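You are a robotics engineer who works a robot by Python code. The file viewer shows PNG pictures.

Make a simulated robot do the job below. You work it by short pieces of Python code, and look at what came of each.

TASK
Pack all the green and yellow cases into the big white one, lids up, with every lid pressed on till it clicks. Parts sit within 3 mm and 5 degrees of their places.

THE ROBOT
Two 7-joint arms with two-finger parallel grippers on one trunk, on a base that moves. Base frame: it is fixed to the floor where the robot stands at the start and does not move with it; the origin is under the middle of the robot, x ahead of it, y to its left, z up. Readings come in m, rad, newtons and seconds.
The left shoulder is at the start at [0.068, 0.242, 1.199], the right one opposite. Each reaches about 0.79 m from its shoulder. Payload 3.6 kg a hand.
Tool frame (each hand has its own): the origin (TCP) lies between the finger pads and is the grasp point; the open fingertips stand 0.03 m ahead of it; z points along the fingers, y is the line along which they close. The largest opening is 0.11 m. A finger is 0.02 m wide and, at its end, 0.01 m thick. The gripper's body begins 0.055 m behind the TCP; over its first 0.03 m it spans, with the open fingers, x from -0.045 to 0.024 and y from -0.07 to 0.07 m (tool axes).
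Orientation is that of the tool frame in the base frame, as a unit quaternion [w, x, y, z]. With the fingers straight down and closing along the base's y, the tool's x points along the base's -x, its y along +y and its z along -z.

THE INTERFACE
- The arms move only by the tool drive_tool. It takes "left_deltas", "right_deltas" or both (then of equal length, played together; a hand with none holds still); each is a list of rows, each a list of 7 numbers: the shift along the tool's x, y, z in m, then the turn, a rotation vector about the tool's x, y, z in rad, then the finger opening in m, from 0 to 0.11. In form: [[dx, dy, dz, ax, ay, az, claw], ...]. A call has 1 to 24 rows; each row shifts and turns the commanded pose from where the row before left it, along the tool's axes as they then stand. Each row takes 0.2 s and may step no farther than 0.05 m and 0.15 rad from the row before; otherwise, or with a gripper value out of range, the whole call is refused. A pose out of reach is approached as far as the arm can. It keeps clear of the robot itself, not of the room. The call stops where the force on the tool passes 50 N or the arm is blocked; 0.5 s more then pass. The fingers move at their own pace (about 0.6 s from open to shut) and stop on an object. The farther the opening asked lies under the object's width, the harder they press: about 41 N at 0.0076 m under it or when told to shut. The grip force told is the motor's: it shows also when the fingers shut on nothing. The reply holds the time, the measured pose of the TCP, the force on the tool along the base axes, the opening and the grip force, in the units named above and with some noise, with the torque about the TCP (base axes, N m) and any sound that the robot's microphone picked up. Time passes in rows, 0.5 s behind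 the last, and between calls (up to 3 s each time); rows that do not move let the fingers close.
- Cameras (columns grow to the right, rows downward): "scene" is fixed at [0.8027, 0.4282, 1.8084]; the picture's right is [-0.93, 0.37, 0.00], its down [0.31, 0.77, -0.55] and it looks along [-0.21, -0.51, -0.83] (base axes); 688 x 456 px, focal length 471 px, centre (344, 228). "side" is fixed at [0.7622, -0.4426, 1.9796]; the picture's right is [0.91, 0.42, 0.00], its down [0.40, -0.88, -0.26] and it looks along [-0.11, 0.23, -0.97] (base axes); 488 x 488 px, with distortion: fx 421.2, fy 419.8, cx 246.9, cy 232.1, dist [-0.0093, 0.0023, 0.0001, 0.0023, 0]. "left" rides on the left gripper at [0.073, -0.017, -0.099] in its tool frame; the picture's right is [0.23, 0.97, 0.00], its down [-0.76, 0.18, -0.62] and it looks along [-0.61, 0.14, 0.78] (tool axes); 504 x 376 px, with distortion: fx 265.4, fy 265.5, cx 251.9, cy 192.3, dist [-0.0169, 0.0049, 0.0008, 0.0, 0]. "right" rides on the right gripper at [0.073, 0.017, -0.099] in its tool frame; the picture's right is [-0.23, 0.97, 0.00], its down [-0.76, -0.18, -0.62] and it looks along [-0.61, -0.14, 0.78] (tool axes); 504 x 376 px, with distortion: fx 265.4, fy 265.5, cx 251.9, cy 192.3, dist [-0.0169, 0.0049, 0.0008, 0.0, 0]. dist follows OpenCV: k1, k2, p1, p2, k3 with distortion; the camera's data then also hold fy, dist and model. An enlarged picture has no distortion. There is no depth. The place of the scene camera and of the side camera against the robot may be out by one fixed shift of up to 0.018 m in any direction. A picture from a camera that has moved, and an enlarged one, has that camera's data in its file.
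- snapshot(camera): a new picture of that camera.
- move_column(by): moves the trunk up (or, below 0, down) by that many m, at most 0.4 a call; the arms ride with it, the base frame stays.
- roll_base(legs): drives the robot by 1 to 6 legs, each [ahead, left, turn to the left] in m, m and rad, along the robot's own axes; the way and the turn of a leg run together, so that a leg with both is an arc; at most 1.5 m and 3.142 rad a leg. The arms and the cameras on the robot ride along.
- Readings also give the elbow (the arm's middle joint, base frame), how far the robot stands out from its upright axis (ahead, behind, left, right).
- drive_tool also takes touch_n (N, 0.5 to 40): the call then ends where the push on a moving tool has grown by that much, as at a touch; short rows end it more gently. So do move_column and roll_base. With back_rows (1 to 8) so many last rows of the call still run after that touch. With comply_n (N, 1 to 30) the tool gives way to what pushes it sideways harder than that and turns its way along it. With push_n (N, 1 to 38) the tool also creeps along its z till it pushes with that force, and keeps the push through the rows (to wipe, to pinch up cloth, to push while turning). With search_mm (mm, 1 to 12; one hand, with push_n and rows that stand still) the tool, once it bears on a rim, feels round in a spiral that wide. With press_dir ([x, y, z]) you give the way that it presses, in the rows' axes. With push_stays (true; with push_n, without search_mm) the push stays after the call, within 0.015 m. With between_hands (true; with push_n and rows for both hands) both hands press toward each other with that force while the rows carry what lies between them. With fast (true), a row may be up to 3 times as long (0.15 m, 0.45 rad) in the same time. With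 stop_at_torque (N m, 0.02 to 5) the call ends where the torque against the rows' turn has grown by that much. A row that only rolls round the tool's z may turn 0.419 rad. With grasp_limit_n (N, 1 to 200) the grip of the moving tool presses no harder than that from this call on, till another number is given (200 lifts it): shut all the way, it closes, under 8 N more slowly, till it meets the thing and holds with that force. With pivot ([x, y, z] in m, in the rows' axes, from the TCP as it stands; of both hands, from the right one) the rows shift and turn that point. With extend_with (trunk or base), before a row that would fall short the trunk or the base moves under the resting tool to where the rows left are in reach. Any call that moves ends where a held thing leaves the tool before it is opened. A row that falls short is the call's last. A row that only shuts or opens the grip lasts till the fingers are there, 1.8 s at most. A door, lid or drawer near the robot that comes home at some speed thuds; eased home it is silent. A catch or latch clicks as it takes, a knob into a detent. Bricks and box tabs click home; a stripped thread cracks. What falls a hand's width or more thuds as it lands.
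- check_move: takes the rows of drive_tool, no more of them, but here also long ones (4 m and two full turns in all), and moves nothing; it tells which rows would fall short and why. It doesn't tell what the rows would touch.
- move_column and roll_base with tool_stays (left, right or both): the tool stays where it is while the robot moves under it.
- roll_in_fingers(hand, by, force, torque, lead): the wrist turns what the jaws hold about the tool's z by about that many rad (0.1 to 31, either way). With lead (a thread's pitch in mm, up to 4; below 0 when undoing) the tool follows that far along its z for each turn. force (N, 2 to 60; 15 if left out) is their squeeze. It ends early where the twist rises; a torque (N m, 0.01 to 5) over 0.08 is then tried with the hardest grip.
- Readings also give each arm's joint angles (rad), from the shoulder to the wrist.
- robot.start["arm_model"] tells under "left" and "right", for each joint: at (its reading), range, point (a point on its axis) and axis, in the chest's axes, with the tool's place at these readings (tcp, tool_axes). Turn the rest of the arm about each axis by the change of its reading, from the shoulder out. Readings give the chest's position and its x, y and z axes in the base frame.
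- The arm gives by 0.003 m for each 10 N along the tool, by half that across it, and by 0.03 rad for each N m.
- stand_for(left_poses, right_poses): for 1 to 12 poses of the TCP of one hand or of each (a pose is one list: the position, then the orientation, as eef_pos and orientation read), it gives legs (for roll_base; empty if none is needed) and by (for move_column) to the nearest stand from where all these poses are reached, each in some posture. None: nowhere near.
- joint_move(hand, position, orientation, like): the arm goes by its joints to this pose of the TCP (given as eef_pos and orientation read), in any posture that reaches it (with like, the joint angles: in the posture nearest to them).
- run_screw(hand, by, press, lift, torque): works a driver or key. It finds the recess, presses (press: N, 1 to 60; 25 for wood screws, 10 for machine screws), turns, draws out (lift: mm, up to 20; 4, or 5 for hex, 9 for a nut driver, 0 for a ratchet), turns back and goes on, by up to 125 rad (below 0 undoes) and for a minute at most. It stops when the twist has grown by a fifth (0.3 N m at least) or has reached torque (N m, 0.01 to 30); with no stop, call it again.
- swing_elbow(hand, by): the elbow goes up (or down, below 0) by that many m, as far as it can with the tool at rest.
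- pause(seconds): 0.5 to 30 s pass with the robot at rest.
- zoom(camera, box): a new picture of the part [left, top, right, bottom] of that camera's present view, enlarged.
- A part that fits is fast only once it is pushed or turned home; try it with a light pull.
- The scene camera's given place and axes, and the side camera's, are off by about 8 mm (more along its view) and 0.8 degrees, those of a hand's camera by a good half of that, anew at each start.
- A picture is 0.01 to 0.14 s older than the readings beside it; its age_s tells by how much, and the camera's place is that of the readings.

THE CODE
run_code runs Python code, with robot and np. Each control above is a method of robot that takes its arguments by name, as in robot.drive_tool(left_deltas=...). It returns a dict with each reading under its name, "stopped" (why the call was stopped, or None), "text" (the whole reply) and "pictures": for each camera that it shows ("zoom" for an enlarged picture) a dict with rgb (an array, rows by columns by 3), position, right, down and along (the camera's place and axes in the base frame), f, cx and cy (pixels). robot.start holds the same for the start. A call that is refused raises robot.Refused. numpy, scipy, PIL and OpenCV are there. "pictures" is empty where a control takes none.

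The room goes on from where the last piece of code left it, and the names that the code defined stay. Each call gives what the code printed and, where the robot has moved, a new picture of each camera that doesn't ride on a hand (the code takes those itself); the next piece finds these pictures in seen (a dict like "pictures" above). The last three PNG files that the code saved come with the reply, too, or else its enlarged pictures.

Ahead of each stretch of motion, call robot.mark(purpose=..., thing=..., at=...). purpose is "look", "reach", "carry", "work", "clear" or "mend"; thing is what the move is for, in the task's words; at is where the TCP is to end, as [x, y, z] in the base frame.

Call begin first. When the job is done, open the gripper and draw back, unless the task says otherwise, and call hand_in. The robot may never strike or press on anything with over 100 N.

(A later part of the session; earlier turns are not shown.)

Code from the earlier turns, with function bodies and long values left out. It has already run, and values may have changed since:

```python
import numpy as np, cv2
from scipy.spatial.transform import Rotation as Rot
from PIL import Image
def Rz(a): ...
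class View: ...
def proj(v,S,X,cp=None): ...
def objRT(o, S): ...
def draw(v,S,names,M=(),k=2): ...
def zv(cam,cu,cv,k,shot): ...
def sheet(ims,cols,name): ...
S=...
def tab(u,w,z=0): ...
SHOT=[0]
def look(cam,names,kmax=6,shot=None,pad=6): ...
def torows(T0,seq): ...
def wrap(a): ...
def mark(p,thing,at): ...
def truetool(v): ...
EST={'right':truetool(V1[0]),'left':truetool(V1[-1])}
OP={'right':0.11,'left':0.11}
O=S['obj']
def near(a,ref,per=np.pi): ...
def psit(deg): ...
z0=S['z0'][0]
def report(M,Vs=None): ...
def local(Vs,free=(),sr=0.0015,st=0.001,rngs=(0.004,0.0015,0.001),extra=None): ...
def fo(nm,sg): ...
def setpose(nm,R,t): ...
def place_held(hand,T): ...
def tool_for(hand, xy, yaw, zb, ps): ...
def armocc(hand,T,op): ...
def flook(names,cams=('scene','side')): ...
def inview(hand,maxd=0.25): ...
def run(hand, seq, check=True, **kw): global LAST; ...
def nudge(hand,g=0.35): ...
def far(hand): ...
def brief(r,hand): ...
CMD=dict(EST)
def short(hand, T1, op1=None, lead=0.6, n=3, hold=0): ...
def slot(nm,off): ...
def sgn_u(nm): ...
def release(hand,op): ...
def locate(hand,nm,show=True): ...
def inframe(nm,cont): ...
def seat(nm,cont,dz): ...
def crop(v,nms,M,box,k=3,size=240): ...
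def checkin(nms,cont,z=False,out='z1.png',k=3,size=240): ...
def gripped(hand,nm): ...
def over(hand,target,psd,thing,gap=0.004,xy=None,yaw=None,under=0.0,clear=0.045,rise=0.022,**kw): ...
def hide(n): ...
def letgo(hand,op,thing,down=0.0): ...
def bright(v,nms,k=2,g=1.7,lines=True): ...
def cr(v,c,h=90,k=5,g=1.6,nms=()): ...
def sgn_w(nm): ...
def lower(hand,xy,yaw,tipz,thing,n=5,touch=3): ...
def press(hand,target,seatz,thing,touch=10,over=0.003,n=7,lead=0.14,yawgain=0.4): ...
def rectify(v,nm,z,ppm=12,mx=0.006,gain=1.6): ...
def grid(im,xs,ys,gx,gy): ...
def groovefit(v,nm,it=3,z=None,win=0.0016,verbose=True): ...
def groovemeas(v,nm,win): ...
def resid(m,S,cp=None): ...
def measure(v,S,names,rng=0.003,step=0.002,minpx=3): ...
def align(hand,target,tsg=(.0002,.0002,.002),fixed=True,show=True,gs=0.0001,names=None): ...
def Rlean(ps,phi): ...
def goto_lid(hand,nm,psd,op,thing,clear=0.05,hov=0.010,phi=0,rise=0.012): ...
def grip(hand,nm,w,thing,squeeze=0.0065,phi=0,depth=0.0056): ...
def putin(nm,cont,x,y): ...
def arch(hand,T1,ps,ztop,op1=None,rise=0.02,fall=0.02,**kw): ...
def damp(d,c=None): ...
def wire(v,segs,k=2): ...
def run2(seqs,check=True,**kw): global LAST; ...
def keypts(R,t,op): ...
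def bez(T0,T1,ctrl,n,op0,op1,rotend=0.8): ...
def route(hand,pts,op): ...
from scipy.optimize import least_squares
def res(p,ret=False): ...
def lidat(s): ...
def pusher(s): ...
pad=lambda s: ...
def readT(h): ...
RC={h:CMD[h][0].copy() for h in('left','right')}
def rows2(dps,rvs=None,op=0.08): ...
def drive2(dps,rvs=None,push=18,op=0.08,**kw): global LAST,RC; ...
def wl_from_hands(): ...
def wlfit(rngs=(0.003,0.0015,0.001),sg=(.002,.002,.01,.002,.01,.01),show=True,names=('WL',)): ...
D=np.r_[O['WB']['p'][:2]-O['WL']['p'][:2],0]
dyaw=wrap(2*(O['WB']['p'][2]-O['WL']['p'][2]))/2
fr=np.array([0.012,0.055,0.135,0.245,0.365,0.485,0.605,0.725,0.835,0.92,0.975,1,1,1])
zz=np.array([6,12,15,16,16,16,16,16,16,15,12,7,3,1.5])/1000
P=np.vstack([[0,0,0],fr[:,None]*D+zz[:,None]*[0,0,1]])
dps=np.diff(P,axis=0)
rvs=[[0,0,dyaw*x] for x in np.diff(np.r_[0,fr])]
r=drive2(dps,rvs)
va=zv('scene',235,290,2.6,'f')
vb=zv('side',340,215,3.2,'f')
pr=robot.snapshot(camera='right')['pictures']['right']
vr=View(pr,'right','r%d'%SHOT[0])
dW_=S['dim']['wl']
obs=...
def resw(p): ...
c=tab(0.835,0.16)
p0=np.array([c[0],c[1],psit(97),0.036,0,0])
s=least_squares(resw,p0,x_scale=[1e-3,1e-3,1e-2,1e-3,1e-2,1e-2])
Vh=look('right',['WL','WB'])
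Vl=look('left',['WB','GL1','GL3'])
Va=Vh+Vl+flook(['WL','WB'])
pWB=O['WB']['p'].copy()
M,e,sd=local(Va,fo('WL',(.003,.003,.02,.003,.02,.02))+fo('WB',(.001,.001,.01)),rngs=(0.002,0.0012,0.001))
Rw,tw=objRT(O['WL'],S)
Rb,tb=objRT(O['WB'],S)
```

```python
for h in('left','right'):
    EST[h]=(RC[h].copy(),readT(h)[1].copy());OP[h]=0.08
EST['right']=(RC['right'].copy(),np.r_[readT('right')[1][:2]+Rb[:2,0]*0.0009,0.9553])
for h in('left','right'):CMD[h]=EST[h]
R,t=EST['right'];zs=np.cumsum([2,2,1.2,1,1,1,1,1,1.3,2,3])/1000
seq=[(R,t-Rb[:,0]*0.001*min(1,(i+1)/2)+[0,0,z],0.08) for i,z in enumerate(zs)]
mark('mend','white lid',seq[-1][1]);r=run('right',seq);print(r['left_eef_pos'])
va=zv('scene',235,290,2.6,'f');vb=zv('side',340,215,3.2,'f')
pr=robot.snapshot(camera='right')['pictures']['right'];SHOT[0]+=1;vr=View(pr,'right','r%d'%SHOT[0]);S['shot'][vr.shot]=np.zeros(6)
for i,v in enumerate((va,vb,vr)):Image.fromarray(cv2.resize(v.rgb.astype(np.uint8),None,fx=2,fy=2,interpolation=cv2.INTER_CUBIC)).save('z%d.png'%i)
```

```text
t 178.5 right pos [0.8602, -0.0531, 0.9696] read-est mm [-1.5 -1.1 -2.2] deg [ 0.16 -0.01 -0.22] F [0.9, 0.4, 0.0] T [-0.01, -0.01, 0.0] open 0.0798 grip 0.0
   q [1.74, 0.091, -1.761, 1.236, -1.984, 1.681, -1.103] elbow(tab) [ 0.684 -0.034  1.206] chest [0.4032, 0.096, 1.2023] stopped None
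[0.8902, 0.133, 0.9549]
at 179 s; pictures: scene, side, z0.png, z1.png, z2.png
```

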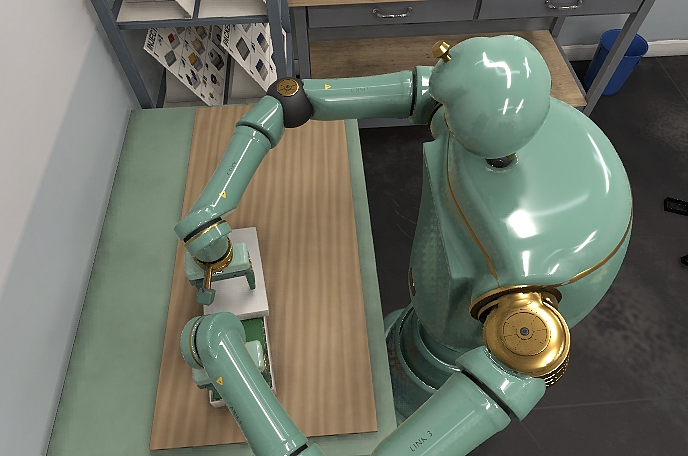

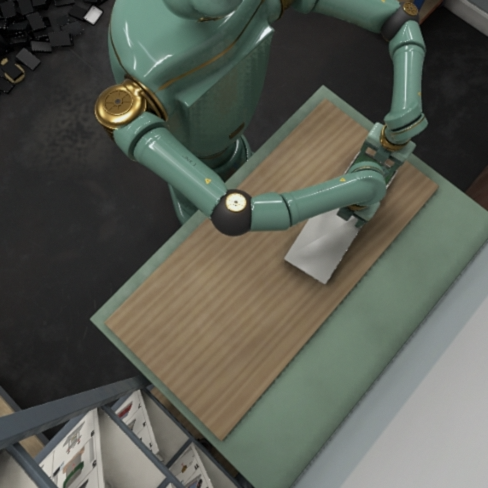

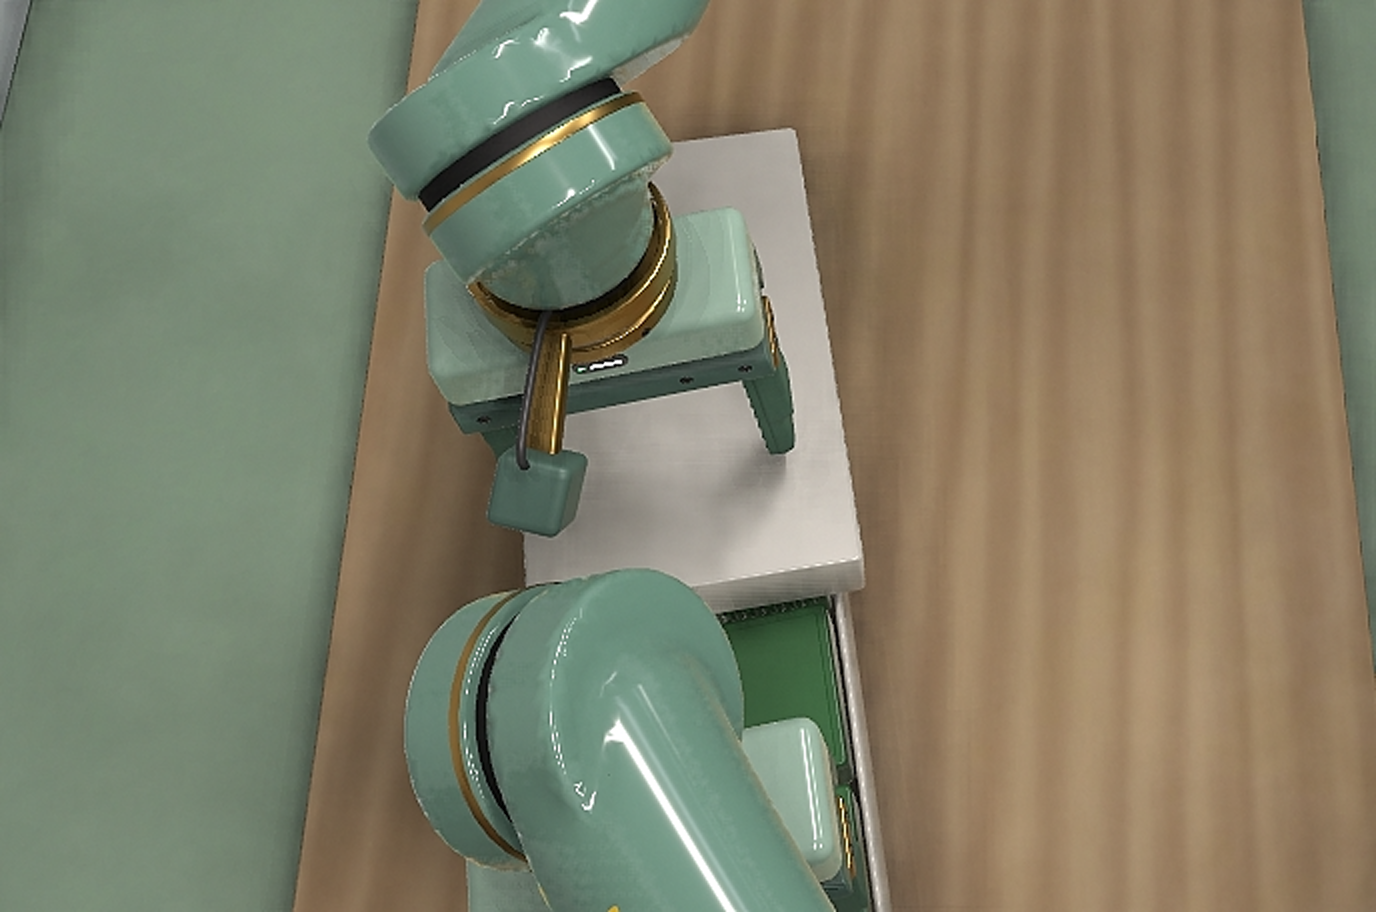

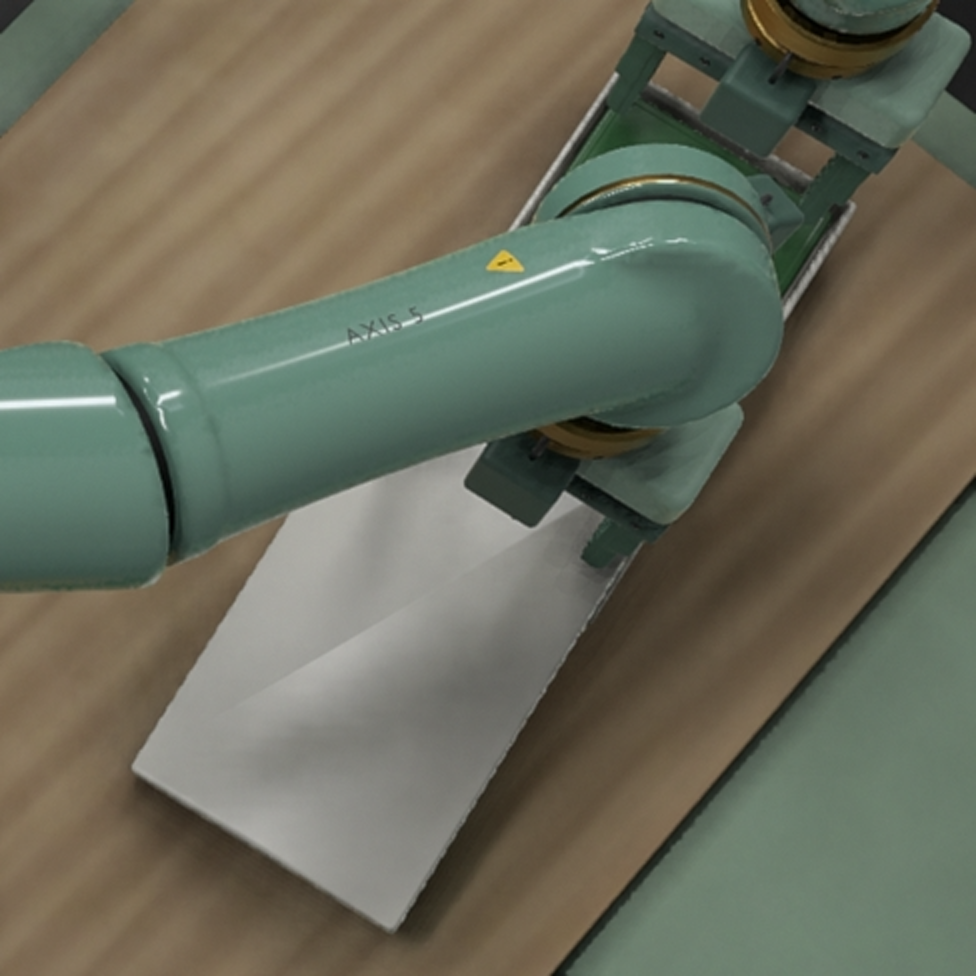

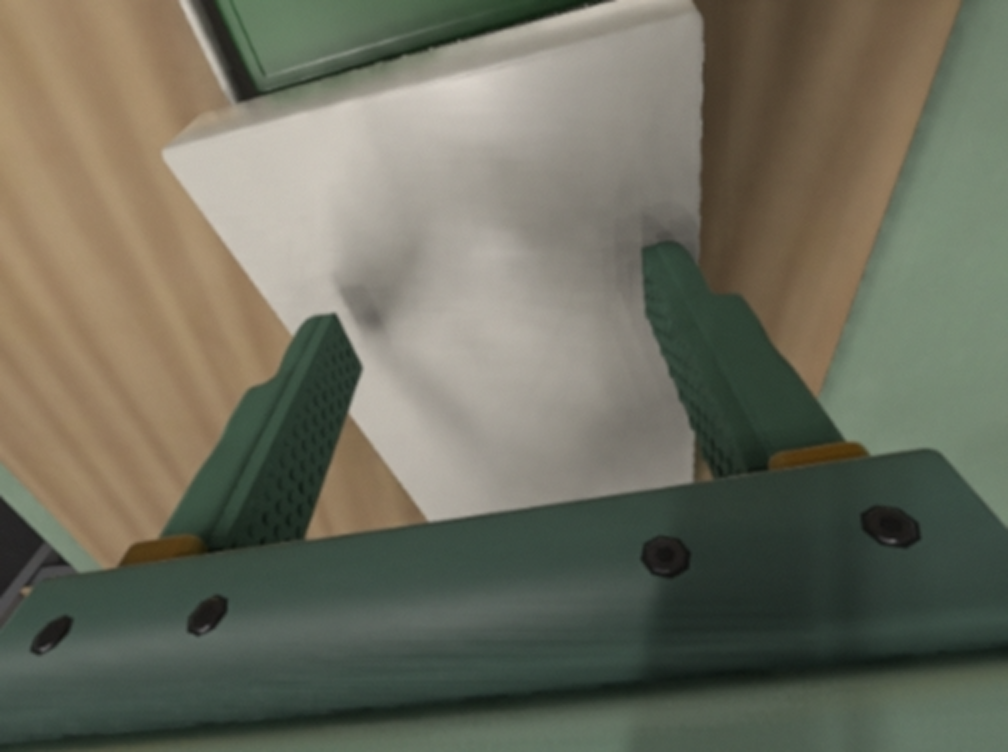

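```python
obs=[(va,(-1,1,1),(796,127)),(va,(1,1,1),(862,556)),(vb,(-1,1,1),(131,767)),(vb,(-1,-1,1),(396,933)),(vr,(1,1,1),(162,154)),(vr,(1,-1,1),(703,13))]
p0=O['WL']['p'].copy();p0[3]=0.026;p0[4]=-0.11;p0[5]=-0.16
s=least_squares(resw,p0,x_scale=[1e-3,1e-3,1e-2,1e-3,1e-2,1e-2]);print(s.fun.round(1));resw(s.x);inframe('WL','WB')
Vh=look('right',['WL','WB']);Vl=look('left',['WB','GL1','GL3']);Va=Vh+Vl+flook(['WL','WB'])
M,e,sd=local(Va,fo('WL',(.002,.002,.02,.002,.02,.02))+fo('WB',(.0003,.0003,.003)),rngs=(0.0015,0.001));report(M);inframe('WL','WB')
Rw,tw=objRT(O['WL'],S);Rb,tb=objRT(O['WB'],S)
for sx in(-1,1):
    for sy in(-1,1):print(sx,sy,(Rb.T@(tw+Rw@np.array([sx*dW_[0]/2,sy*dW_[1]/2,0])-tb)*1e3).round(1))
TT={'right':truetool(Vh[0]),'left':truetool(Vl[0])}
for h in('left','right'):print(h,(Rb.T@(TT[h][1]-tb)*1e3).round(1),'true-cmd',((TT[h][1]-CMD[h][1])*1e3).round(1))
for i,v in enumerate([x for x in Va if x.names==['WL']]):Image.fromarray(draw(v,S,['WL','WB'],M,k=2)).save('z%d.png'%i)
```

```text
[-1.9 -0.1 -0.4  0.5 -1.2  2.  -1.6  0.4 -1.3 -1.1  0.1 -0. ]
WL in WB [-149.3     3.07   23.14] yaw 0.96 tilt [-6.95 -9.11]
WLy-z+:0.02/9 WLy+z+:0.03/22 WLx+y+:0.01/11 WBy+z+:-0.01/4 WBy-z+:-1.05/11 WBy+z+:-0.60/5 WBx+z-:1.49/17 WBx+y-:0.98/19 WBx+y+:0.51/19 GL1x-z+:0.02/2 GL1y+z+:0.09/1 GL3y-z+:0.18/4 GL3y+z+:-0.36/2 WLy+z+:0.09/40 WLx+y+:0.01/11 WBy+z-:-0.14/4 WBx+y-:-0.01/19 WLy-z-:0.27/24 WLy+z+:-0.02/17 WLx-z-:0.01/40 WBy-z+:0.06/5 WBx-y-:-0.32/5
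WL in WB [-149.57    4.38   26.  ] yaw 0.71 tilt [-7.11 -8.95]
-1 -1 [-265.   -60.6   15.6]
-1 1 [-265.3   64.2    0.1]
1 -1 [-33.8 -55.5  51.9]
1 1 [-34.2  69.3  36.4]
left [94.4  3.8 81.9] true-cmd [ 1.6  1.7 -2.1]
right [-94.    2.2  98.8] true-cmd [-1.3  0.  -2. ]
at 179 s; pictures: z0.png, z1.png, z2.png
```

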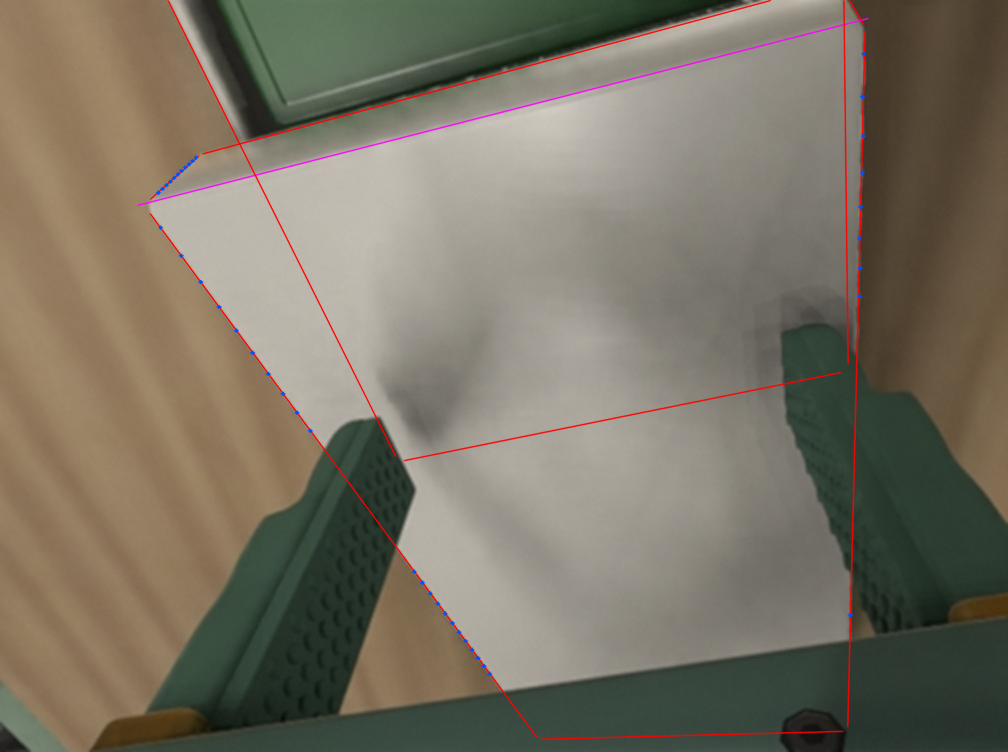

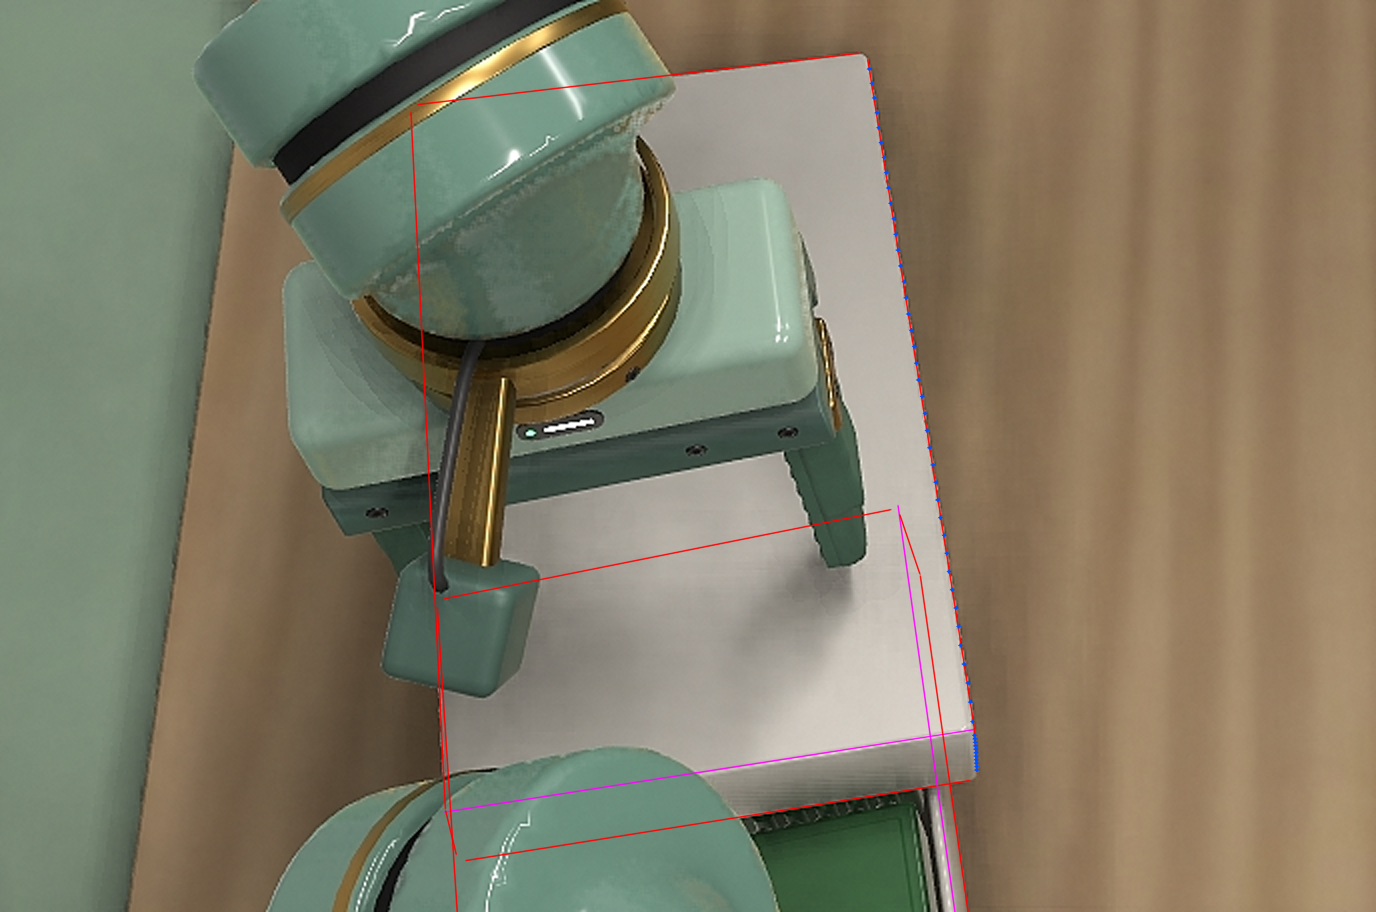

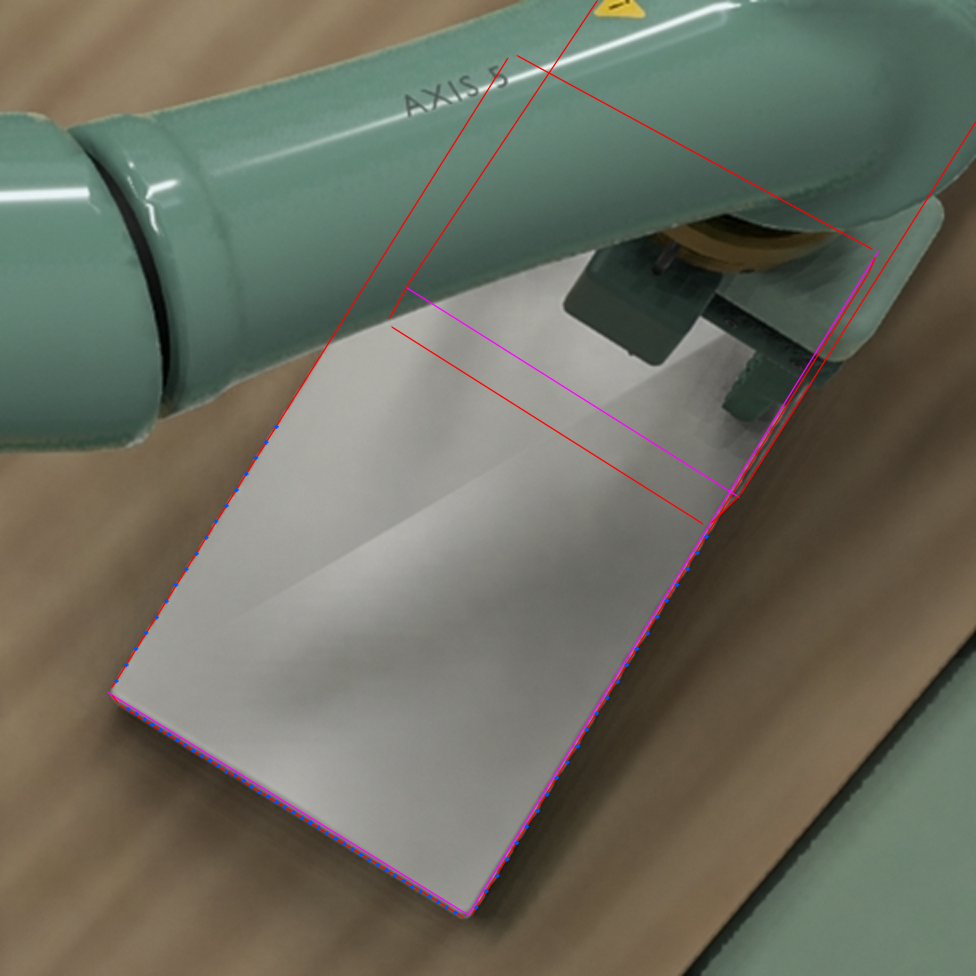

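```python
Vl=look('left',['WB','GL1','GL3']);M,e,sd=local(Vl,[],rngs=(0.003,0.002,0.001));report(M);TT['left']=truetool(Vl[0]);print('left true-cmd',((TT['left'][1]-CMD['left'][1])*1e3).round(1))
Rw,tw=objRT(O['WL'],S);Rb,tb=objRT(O['WB'],S)
Rgr=np.diag([1.,-1,-1]);print(np.degrees(Rot.from_matrix((Rb@Rgr).T@RC['right']).as_rotvec()).round(2))
TG={'right':(Rw@Rgr,tw+Rw@np.array([-0.127-0.003,0,0.037])),'left':(Rw@Rgr,tw+Rw@np.array([0.127+0.003,0,0.0365]))}
for h in TG:EST[h]=(CMD[h][0],CMD[h][1]+0.7*(TT[h][1]-CMD[h][1]));CMD[h]=EST[h]
up_=Rw[:,2]
seqR=bez(EST['right'],TG['right'],[EST['right'][1]+[0,0,0.012]-Rb[:,0]*0.04,TG['right'][1]+up_*0.055-Rw[:,0]*0.012,TG['right'][1]+up_*0.05-Rw[:,0]*0.002],13,0.08,0.08,rotend=0.75)
seqL=bez(EST['left'],TG['left'],[TG['left'][1]+Rb[:,0]*0.06+[0,0,0.012]],13,0.08,0.08,rotend=0.85)
def tips(R,t,op=0.08):return np.array([[x,sy*y,z] for x in(-.01,.01) for sy in(-1,1) for y in(op/2,op/2+.01) for z in(0.03,0.02,0.01,0)])@R.T+t
def boxdist(P,R,t,d):
    L=(P-t)@R;q=np.abs(L-[0,0,d[2]/2])-np.array(d[:3])/2;return (np.linalg.norm(np.maximum(q,0),axis=1)+np.minimum(q.max(1),0)).min()
for (a,b) in zip(seqR,seqL):
    Pa,Pb=tips(*a),tips(*b)
    print('R',(Rb.T@(a[1]-tb)*1e3).round(0),'lid %.1f board %.1f'%(boxdist(Pa,Rw,tw,dW_)*1e3,(Pa[:,2].min()-z0)*1e3),'| L',(Rb.T@(b[1]-tb)*1e3).round(0),'lid %.1f box %.1f'%(boxdist(Pb,Rw,tw,dW_)*1e3,boxdist(Pb,Rb,tb,S['dim']['wb'])*1e3))
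print(robot.check_move(left_deltas=torows(EST['left'],seqL),right_deltas=torows(EST['right'],seqR))['text'])
```

```text
WBy-z+:0.21/10 WBy+z+:-0.21/4 WBx+z-:0.14/38 WBx+y-:0.06/19 WBx+y+:-0.25/19 GL1x-z+:-0.08/2 GL1x+z+:-0.03/2 GL3x+z+:-0.38/1
left true-cmd [ 1.5  0.6 -0.4]
[-0.   -0.   -0.23]
R [-97.   2. 100.] lid 3.8 board 70.0 | L [91.  4. 84.] lid 115.3 box 14.6
R [-107.    2.  102.] lid 7.4 board 71.2 | L [85.  5. 85.] lid 110.0 box 15.1
R [-127.    3.  103.] lid 12.5 board 71.7 | L [77.  6. 86.] lid 101.9 box 15.6
R [-157.    4.  103.] lid 18.1 board 70.8 | L [66.  7. 87.] lid 91.8 box 15.9
R [-193.    6.  101.] lid 23.0 board 67.8 | L [53.  8. 88.] lid 80.1 box 15.8
R [-229.    8.   97.] lid 26.2 board 63.0 | L [40.  9. 88.] lid 67.5 box 15.2
R [-258.    9.   92.] lid 26.5 board 56.2 | L [26. 10. 88.] lid 54.6 box 14.1
R [-277.   10.   84.] lid 23.2 board 47.6 | L [13. 11. 87.] lid 41.8 box 12.4
R [-286.   10.   75.] lid 16.2 board 37.5 | L [ 0. 11. 86.] lid 29.9 box 10.4
R [-288.    9.   64.] lid 6.7 board 26.9 | L [-11.  12.  85.] lid 19.4 box 8.3
R [-286.    7.   53.] lid 3.5 board 16.3 | L [-19.  12.  83.] lid 10.8 box 6.9
R [-284.    6.   45.] lid 3.1 board 8.2 | L [-25.  12.  82.] lid 5.0 box 5.9
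R [-284.    6.   42.] lid 3.0 board 5.0 | L [-27.  12.  82.] lid 3.0 box 5.5
every row is in reach
at 179 s; pictures: scene, side, 1167_zoom.png, 1168_zoom.png, 1169_zoom.png
```

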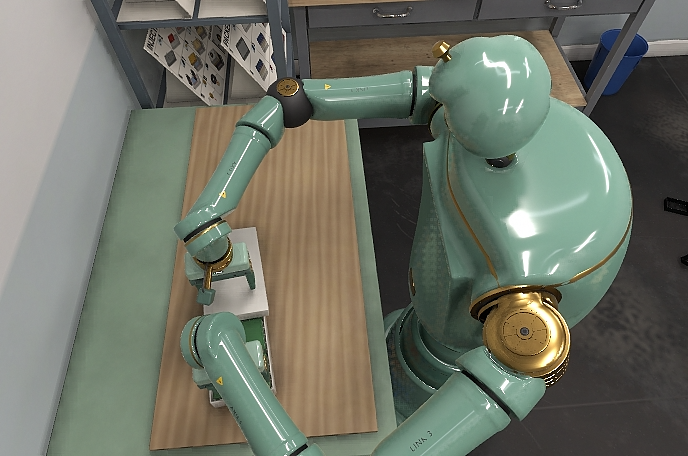

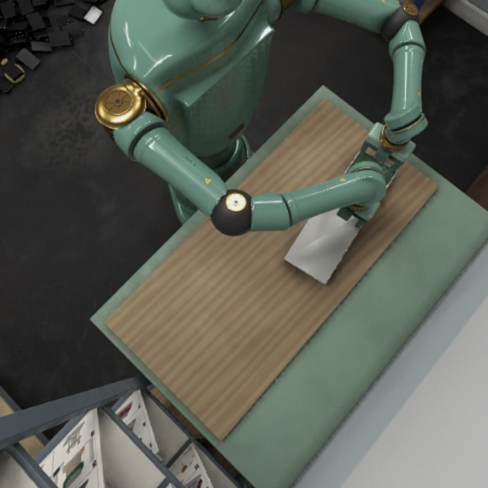

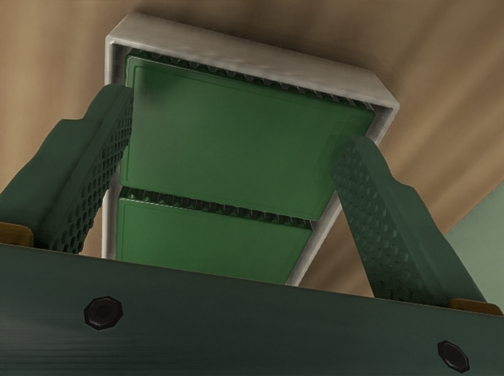

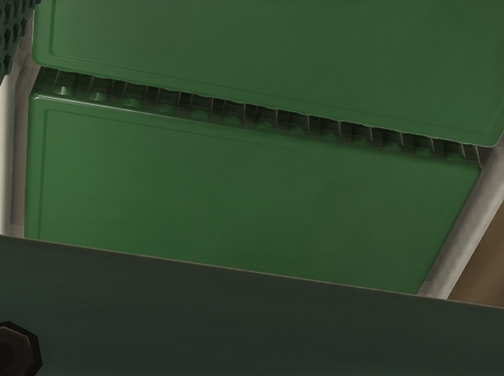

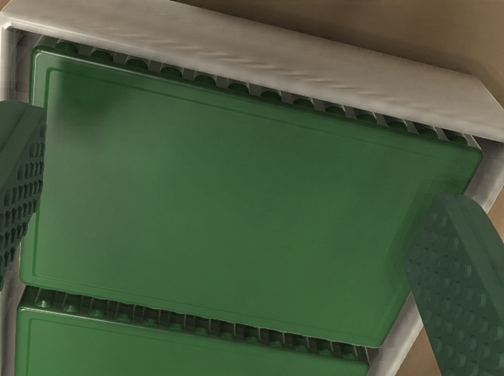

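```python
seqR=bez(EST['right'],TG['right'],[EST['right'][1]+[0,0,0.014]-Rb[:,0]*0.04,TG['right'][1]+up_*0.052-Rw[:,0]*0.018,TG['right'][1]+up_*0.04-Rw[:,0]*0.012],13,0.08,0.08,rotend=0.75)
print([round(boxdist(tips(*a),Rw,tw,dW_)*1e3,1) for a in seqR])
mark('mend','white lid',TG['right'][1]);r=run2({'left':seqL,'right':seqR});brief(r,'left');brief(r,'right')
pw=O['WL']['p'].copy();Vw,M=wlfit(rngs=(0.002,0.001),sg=(.001,.001,.005,.001,.005,.005));print(((O['WL']['p']-pw)*1e3).round(1))
Rw,tw=objRT(O['WL'],S)
for h in('left','right'):print(h,(Rw.T@(readT(h)[1]-tw)*1e3).round(1),np.degrees(Rot.from_matrix((Rw@Rgr).T@readT(h)[0]).as_rotvec()).round(2))
sheet([np.asarray(robot.snapshot(camera=h)['pictures'][h]['rgb']).astype(np.uint8) for h in('left','right')],2,'z2.png')
```

```text
[np.float64(3.9), np.float64(7.7), np.float64(12.8), np.float64(18.0), np.float64(22.0), np.float64(23.8), np.float64(22.7), np.float64(18.6), np.float64(12.6), np.float64(7.6), np.float64(5.7), np.float64(3.8), np.float64(3.0)]
t 181.6 left pos [0.863, 0.0159, 0.954] read-est mm [0.8 0.1 1.1] deg [0.17 0.37 0.11] F [-0.3, -0.5, 0.7] T [-0.01, 0.03, 0.01] open 0.0804 grip 0.1
   q [1.485, 0.274, -1.464, 1.52, 1.967, -2.164, 0.572] elbow(tab) [0.683 0.504 1.139] chest [0.4032, 0.0958, 1.2023] stopped None
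t 181.6 right pos [0.8249, -0.2373, 0.9132] read-est mm [-0.4  1.2  0.1] deg [ 0.23 -0.03 -0.07] F [0.5, -0.1, 0.6] T [-0.03, -0.02, 0.0] open 0.0798 grip 0.2
   q [1.599, 0.66, -1.73, 1.503, -1.976, 1.354, -1.278] elbow(tab) [ 0.632 -0.2    1.166] chest [0.4032, 0.0958, 1.2023] stopped None
WLy-z-:0.13/19 WLy+z+:0.04/28
sd [0.21 0.99 2.61 0.96 4.95 4.98]
WL in WB [-149.6     4.24   26.15] yaw 0.76 tilt [-7.12 -8.95]
[ 0.1 -0.   0.9  0.2 -0.3  0. ]
left [130.4  -0.9  37.3] [0.41 0.11 0.01]
right [-128.8    0.8   36.9] [0.   0.21 0.15]
at 182 s; pictures: scene, side, z0.png, z1.png, z2.png
```

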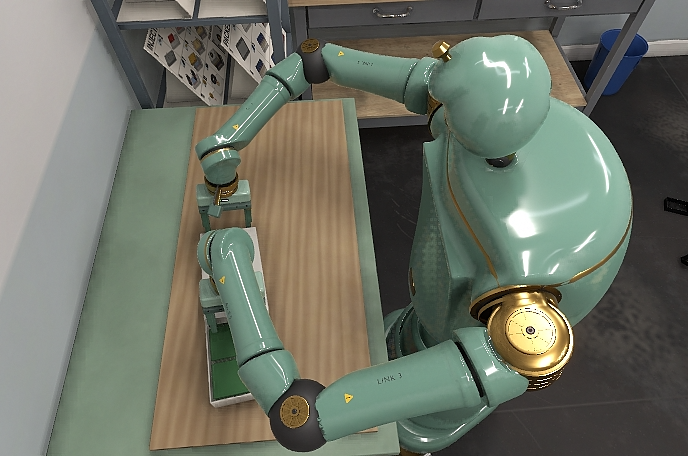

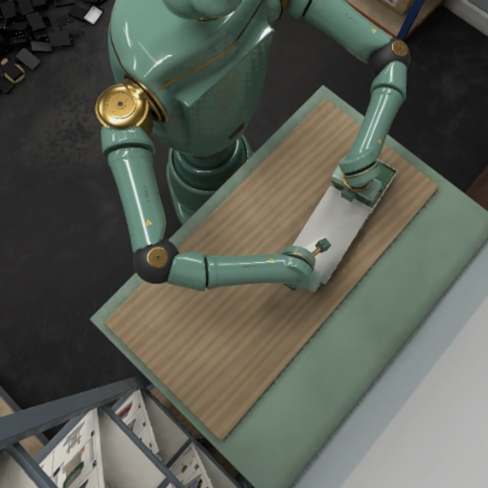

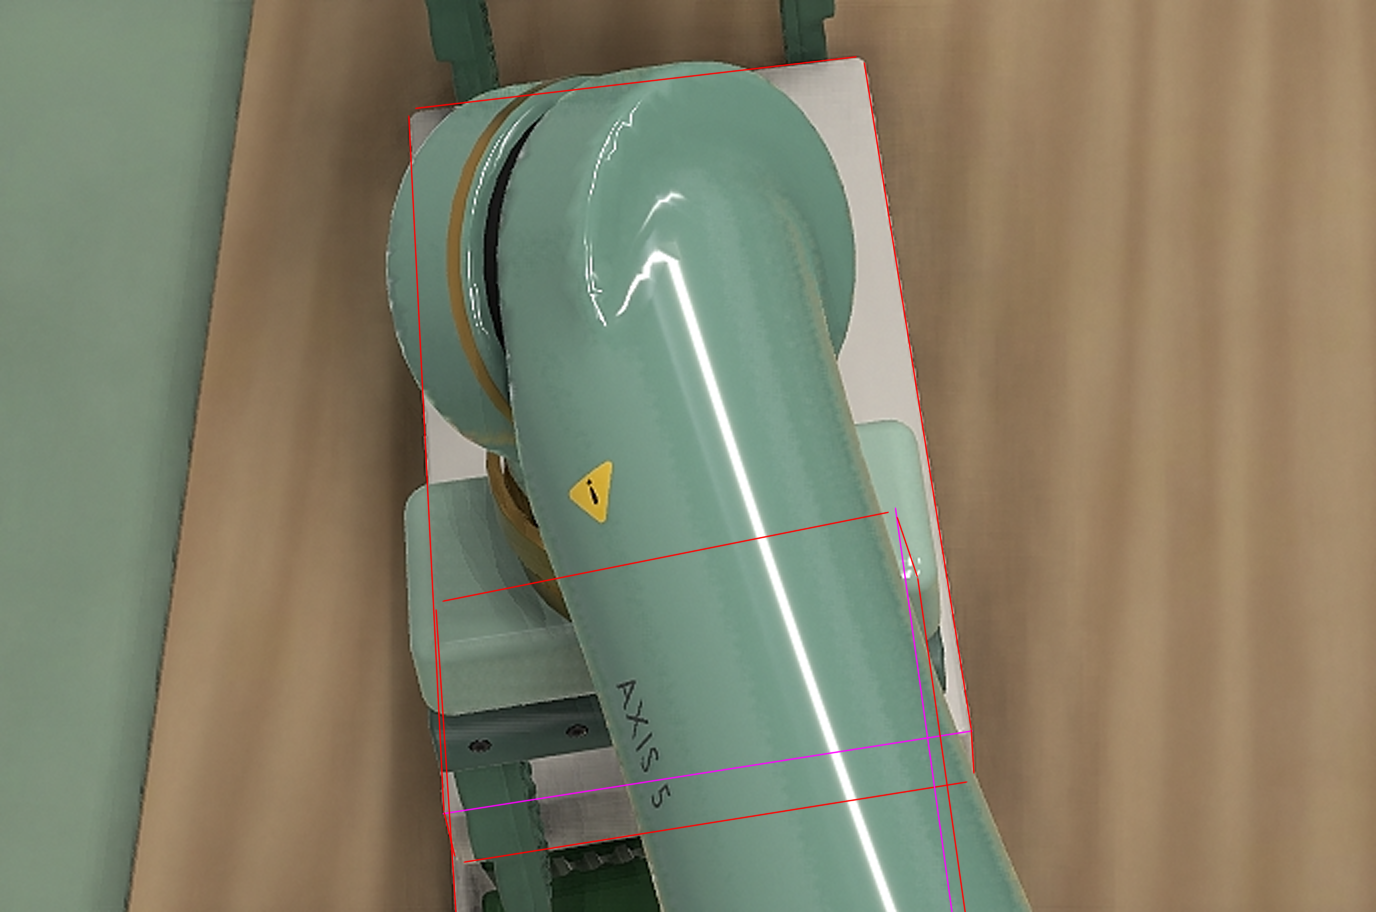

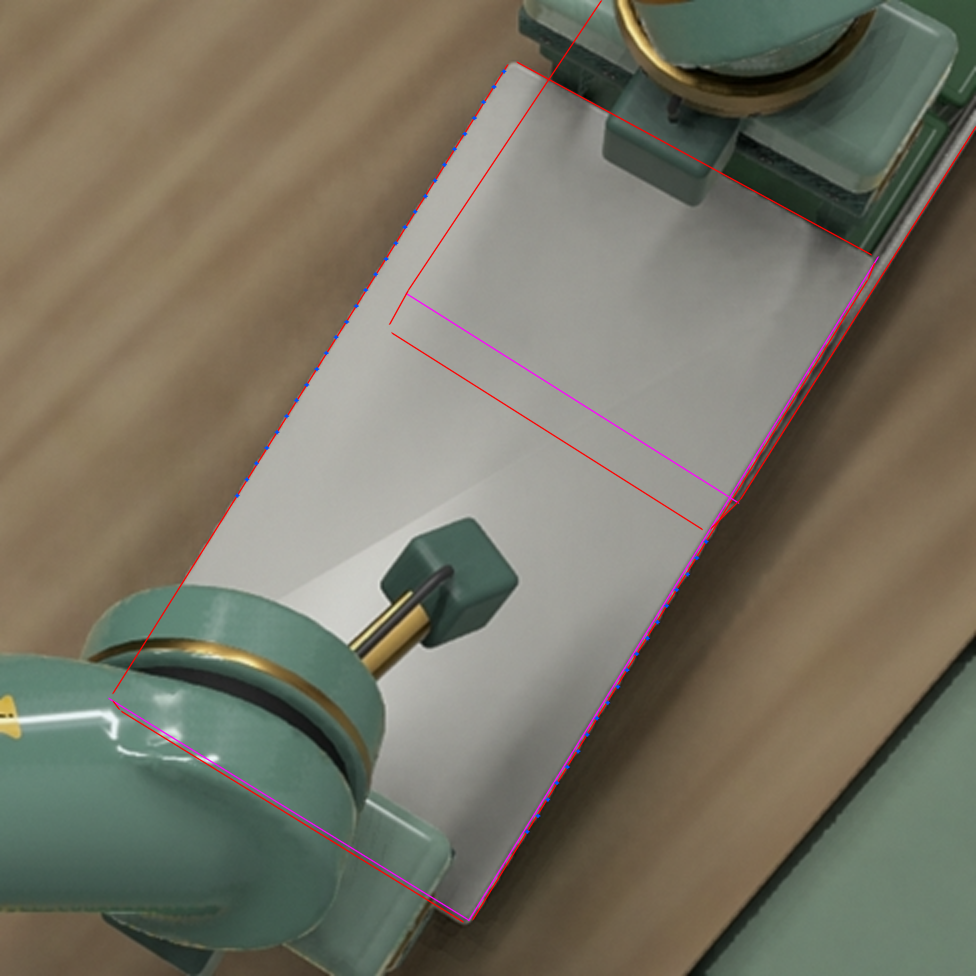

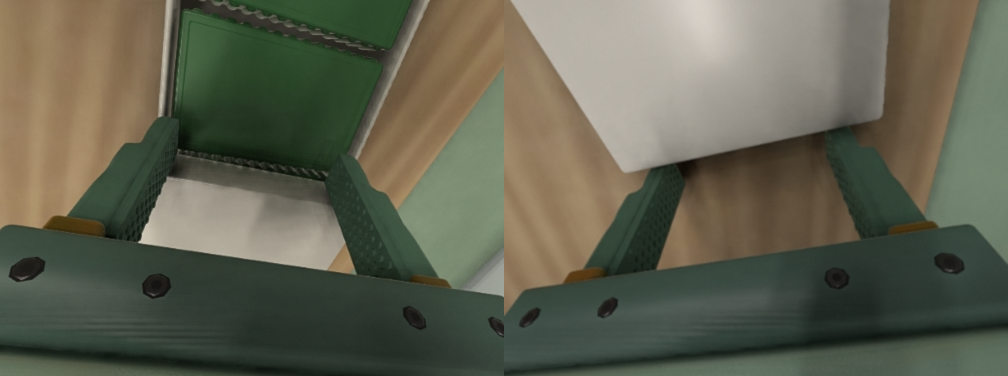

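```python
RC={h:CMD[h][0].copy() for h in('left','right')}
PIV=(RC['right'].T@(tw+Rw[:,2]*0.012-readT('right')[1])).tolist();print(PIV)
mark('mend','white lid',readT('right')[1])
r=drive2([[0,0,0]]*6,push=26);print(r['left_mean force'],r['right_mean force'])
pw=O['WL']['p'].copy();Vw,M=wlfit(rngs=(0.002,0.001),sg=(.002,.002,.01,.001,.005,.005));print(((O['WL']['p']-pw)*1e3).round(1))
Rw,tw=objRT(O['WL'],S)
for h in('left','right'):print(h,(Rw.T@(readT(h)[1]-tw)*1e3).round(1),np.degrees(Rot.from_matrix((Rw@Rgr).T@readT(h)[0]).as_rotvec()).round(2))
```

```text
[0.12884357513704983, 0.0007052855317006054, 0.02489432093346488]
left [0.8194 0.2716 0.9527] F [3.2, 26.3, 8.3] T [0.44, 0.2, -0.26] dR [ 1.32  0.3  -0.22]
right [0.8576 0.025  0.9133] F [-3.7, -26.5, -2.8] T [-0.45, 0.16, 0.06] dR [-1.    0.44 -0.69]
t 182.9 stopped None []
[1.8, 20.01, 6.25] [-2.54, -19.6, -1.98]
WLy+z+:0.06/4 WLy-z-:0.25/18 WLy+z+:0.01/25
sd [0.34 1.97 1.74 0.96 4.93 4.97]
WL in WB [-149.6     3.47   26.18] yaw 0.2 tilt [-7.16 -8.96]
[ 0.8 -0.1 -9.7  0.  -0.6 -0.1]
left [125.5   0.2  36.8] [ 0.58  1.27 -0.04]
right [-127.1    0.5   36.7] [ 0.3  -1.08  0.1 ]
at 183 s; pictures: scene, side, z0.png, z1.png
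```

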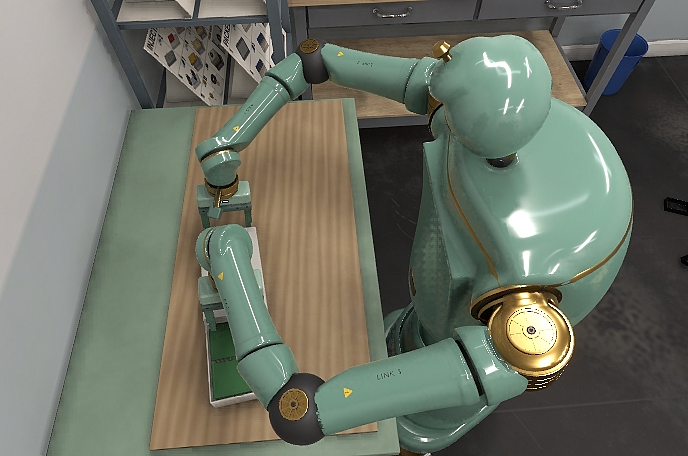

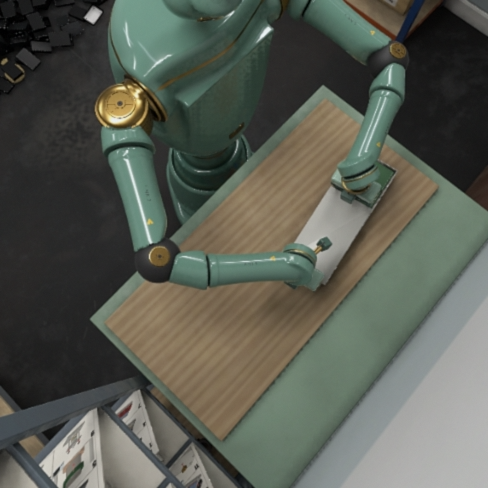

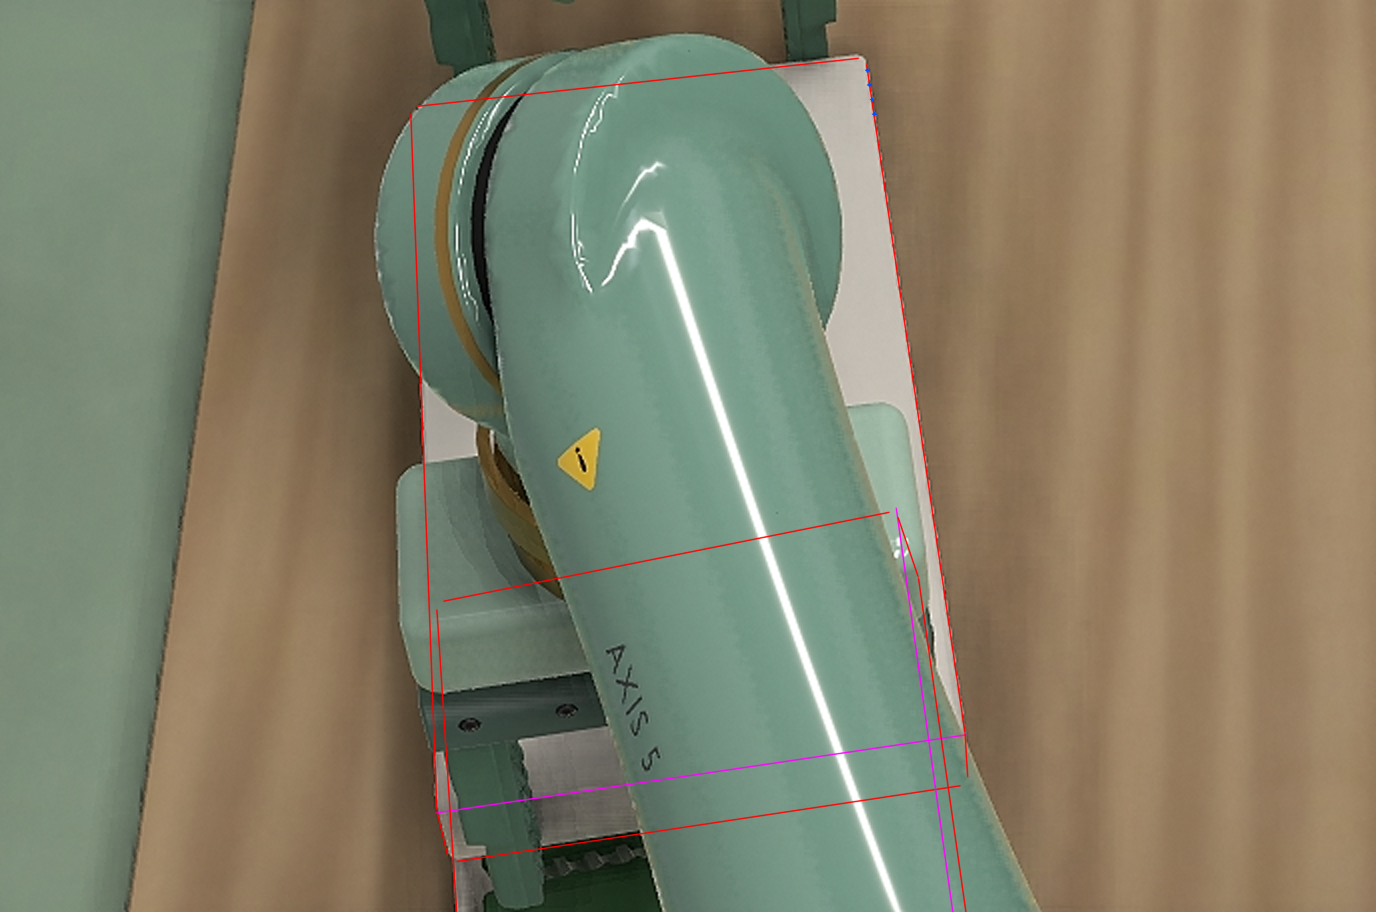

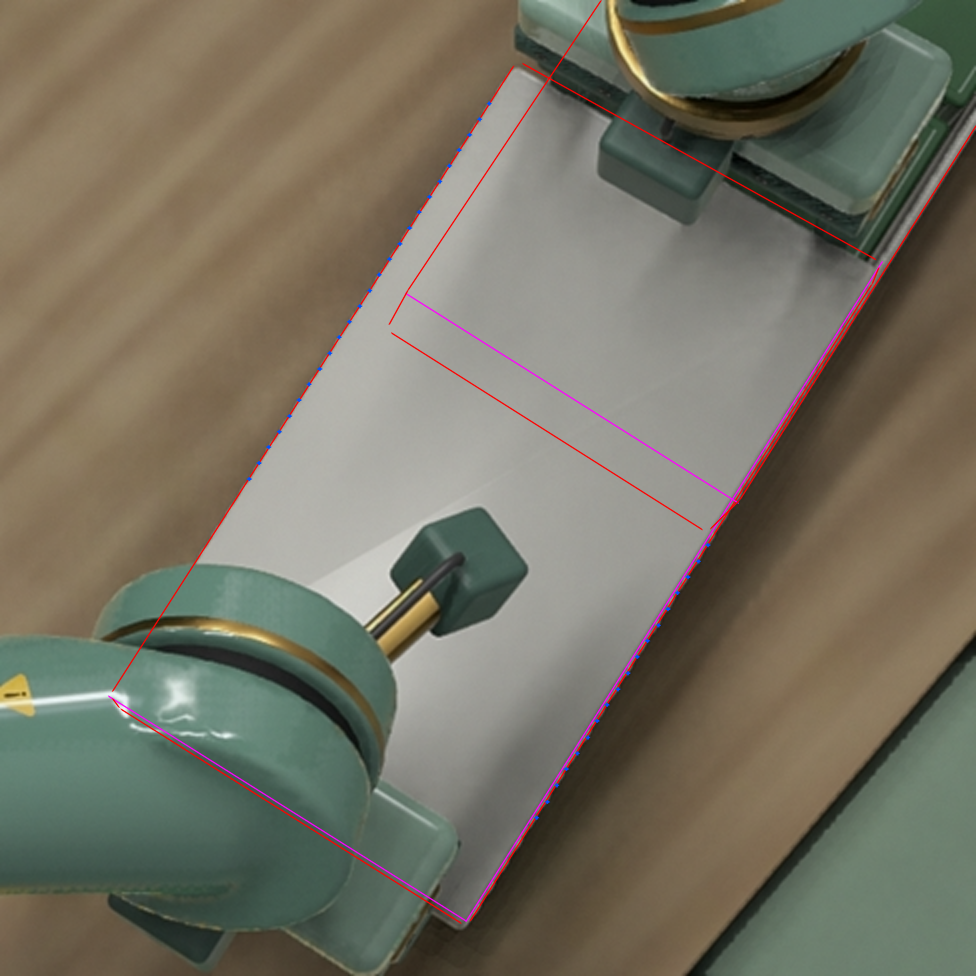

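```python
O['WL']['p'][:2]-=Rb[:2,0]*0.0007
Rw,tw=objRT(O['WL'],S);Rb,tb=objRT(O['WB'],S)
GW={h:(Rw.T@readT(h)[0],Rw.T@(readT(h)[1]-tw)) for h in RC}
pv0=tw+Rw[:,2]*0.012;PIV=(RC['right'].T@(pv0-readT('right')[1])).tolist()
loc=Rb.T@(tw-tb);pv1=tb+Rb@np.array([loc[0]+0.002,0,0.0462+0.012])
rv=Rot.from_matrix(Rb@Rw.T).as_rotvec();print(np.degrees(rv),(pv1-pv0)*1e3)
wts=np.array([1,2.2,3,3,3,3,3,2.2,1]);wts/=wts.sum()
lead=np.array([2,1.5,0.5,0,0,0,-1,-1.5,-1.5])*0.001
dps=[(pv1-pv0)*x+[0,0,l] for x,l in zip(wts,lead)];rvs=[rv*x for x in wts]
mark('mend','white lid',pv1-Rb[:,0]*0.127+[0,0,0.025])
r=drive2(dps,rvs,push=26)
def wl_from_hands():
    a=EST['left'][1];b=EST['right'][1];ga=GW['left'][1];gb=GW['right'][1]
    yaw=np.arctan2(*(a-b)[[1,0]])-np.arctan2(*(ga-gb)[[1,0]]);pit=-((a-b)[2]-(ga-gb)[2])/0.254
    c=(a+b)/2-Rz(yaw)@((ga+gb)/2);O['WL']['p'][:]=[c[0],c[1],near(yaw,O['WL']['p'][2],np.pi),c[2]-z0,0,pit]
wl_from_hands();inframe('WL','WB');Vw,M=wlfit(rngs=(0.002,0.0012,0.001),sg=(.0015,.0015,.01,.001,.008,.005))
sheet([np.asarray(robot.snapshot(camera=h)['pictures'][h]['rgb']).astype(np.uint8) for h in('left','right')],2,'z2.png')
```

```text
[-7.6683  8.5247 -0.2031] [ 5.522   2.9981 20.255 ]
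left [0.8283 0.2817 0.9523] F [4.2, 26.3, -1.1] T [0.38, -0.08, -0.26] dR [ 1.29 -0.31 -0.32]
right [0.865  0.0309 0.9547] F [-3.3, -24.9, -0.8] T [-0.45, 0.07, 0.14] dR [-1.22 -0.19 -0.23]
t 185.1 stopped None []
WL in WB [-149.19   -1.16   45.9 ] yaw 0.29 tilt [0.   0.57]
WLy+z-:0.18/21 WLx-z+:-0.02/19 WLx-y+:-0.11/11 WLy-z+:0.08/17 WLy+z+:0.06/22
sd [0.16 0.69 1.51 0.82 6.92 4.84]
WL in WB [-147.97   -1.1    45.72] yaw 0.21 tilt [0.08 0.5 ]
at 185 s; pictures: scene, side, z0.png, z1.png, z2.png
```

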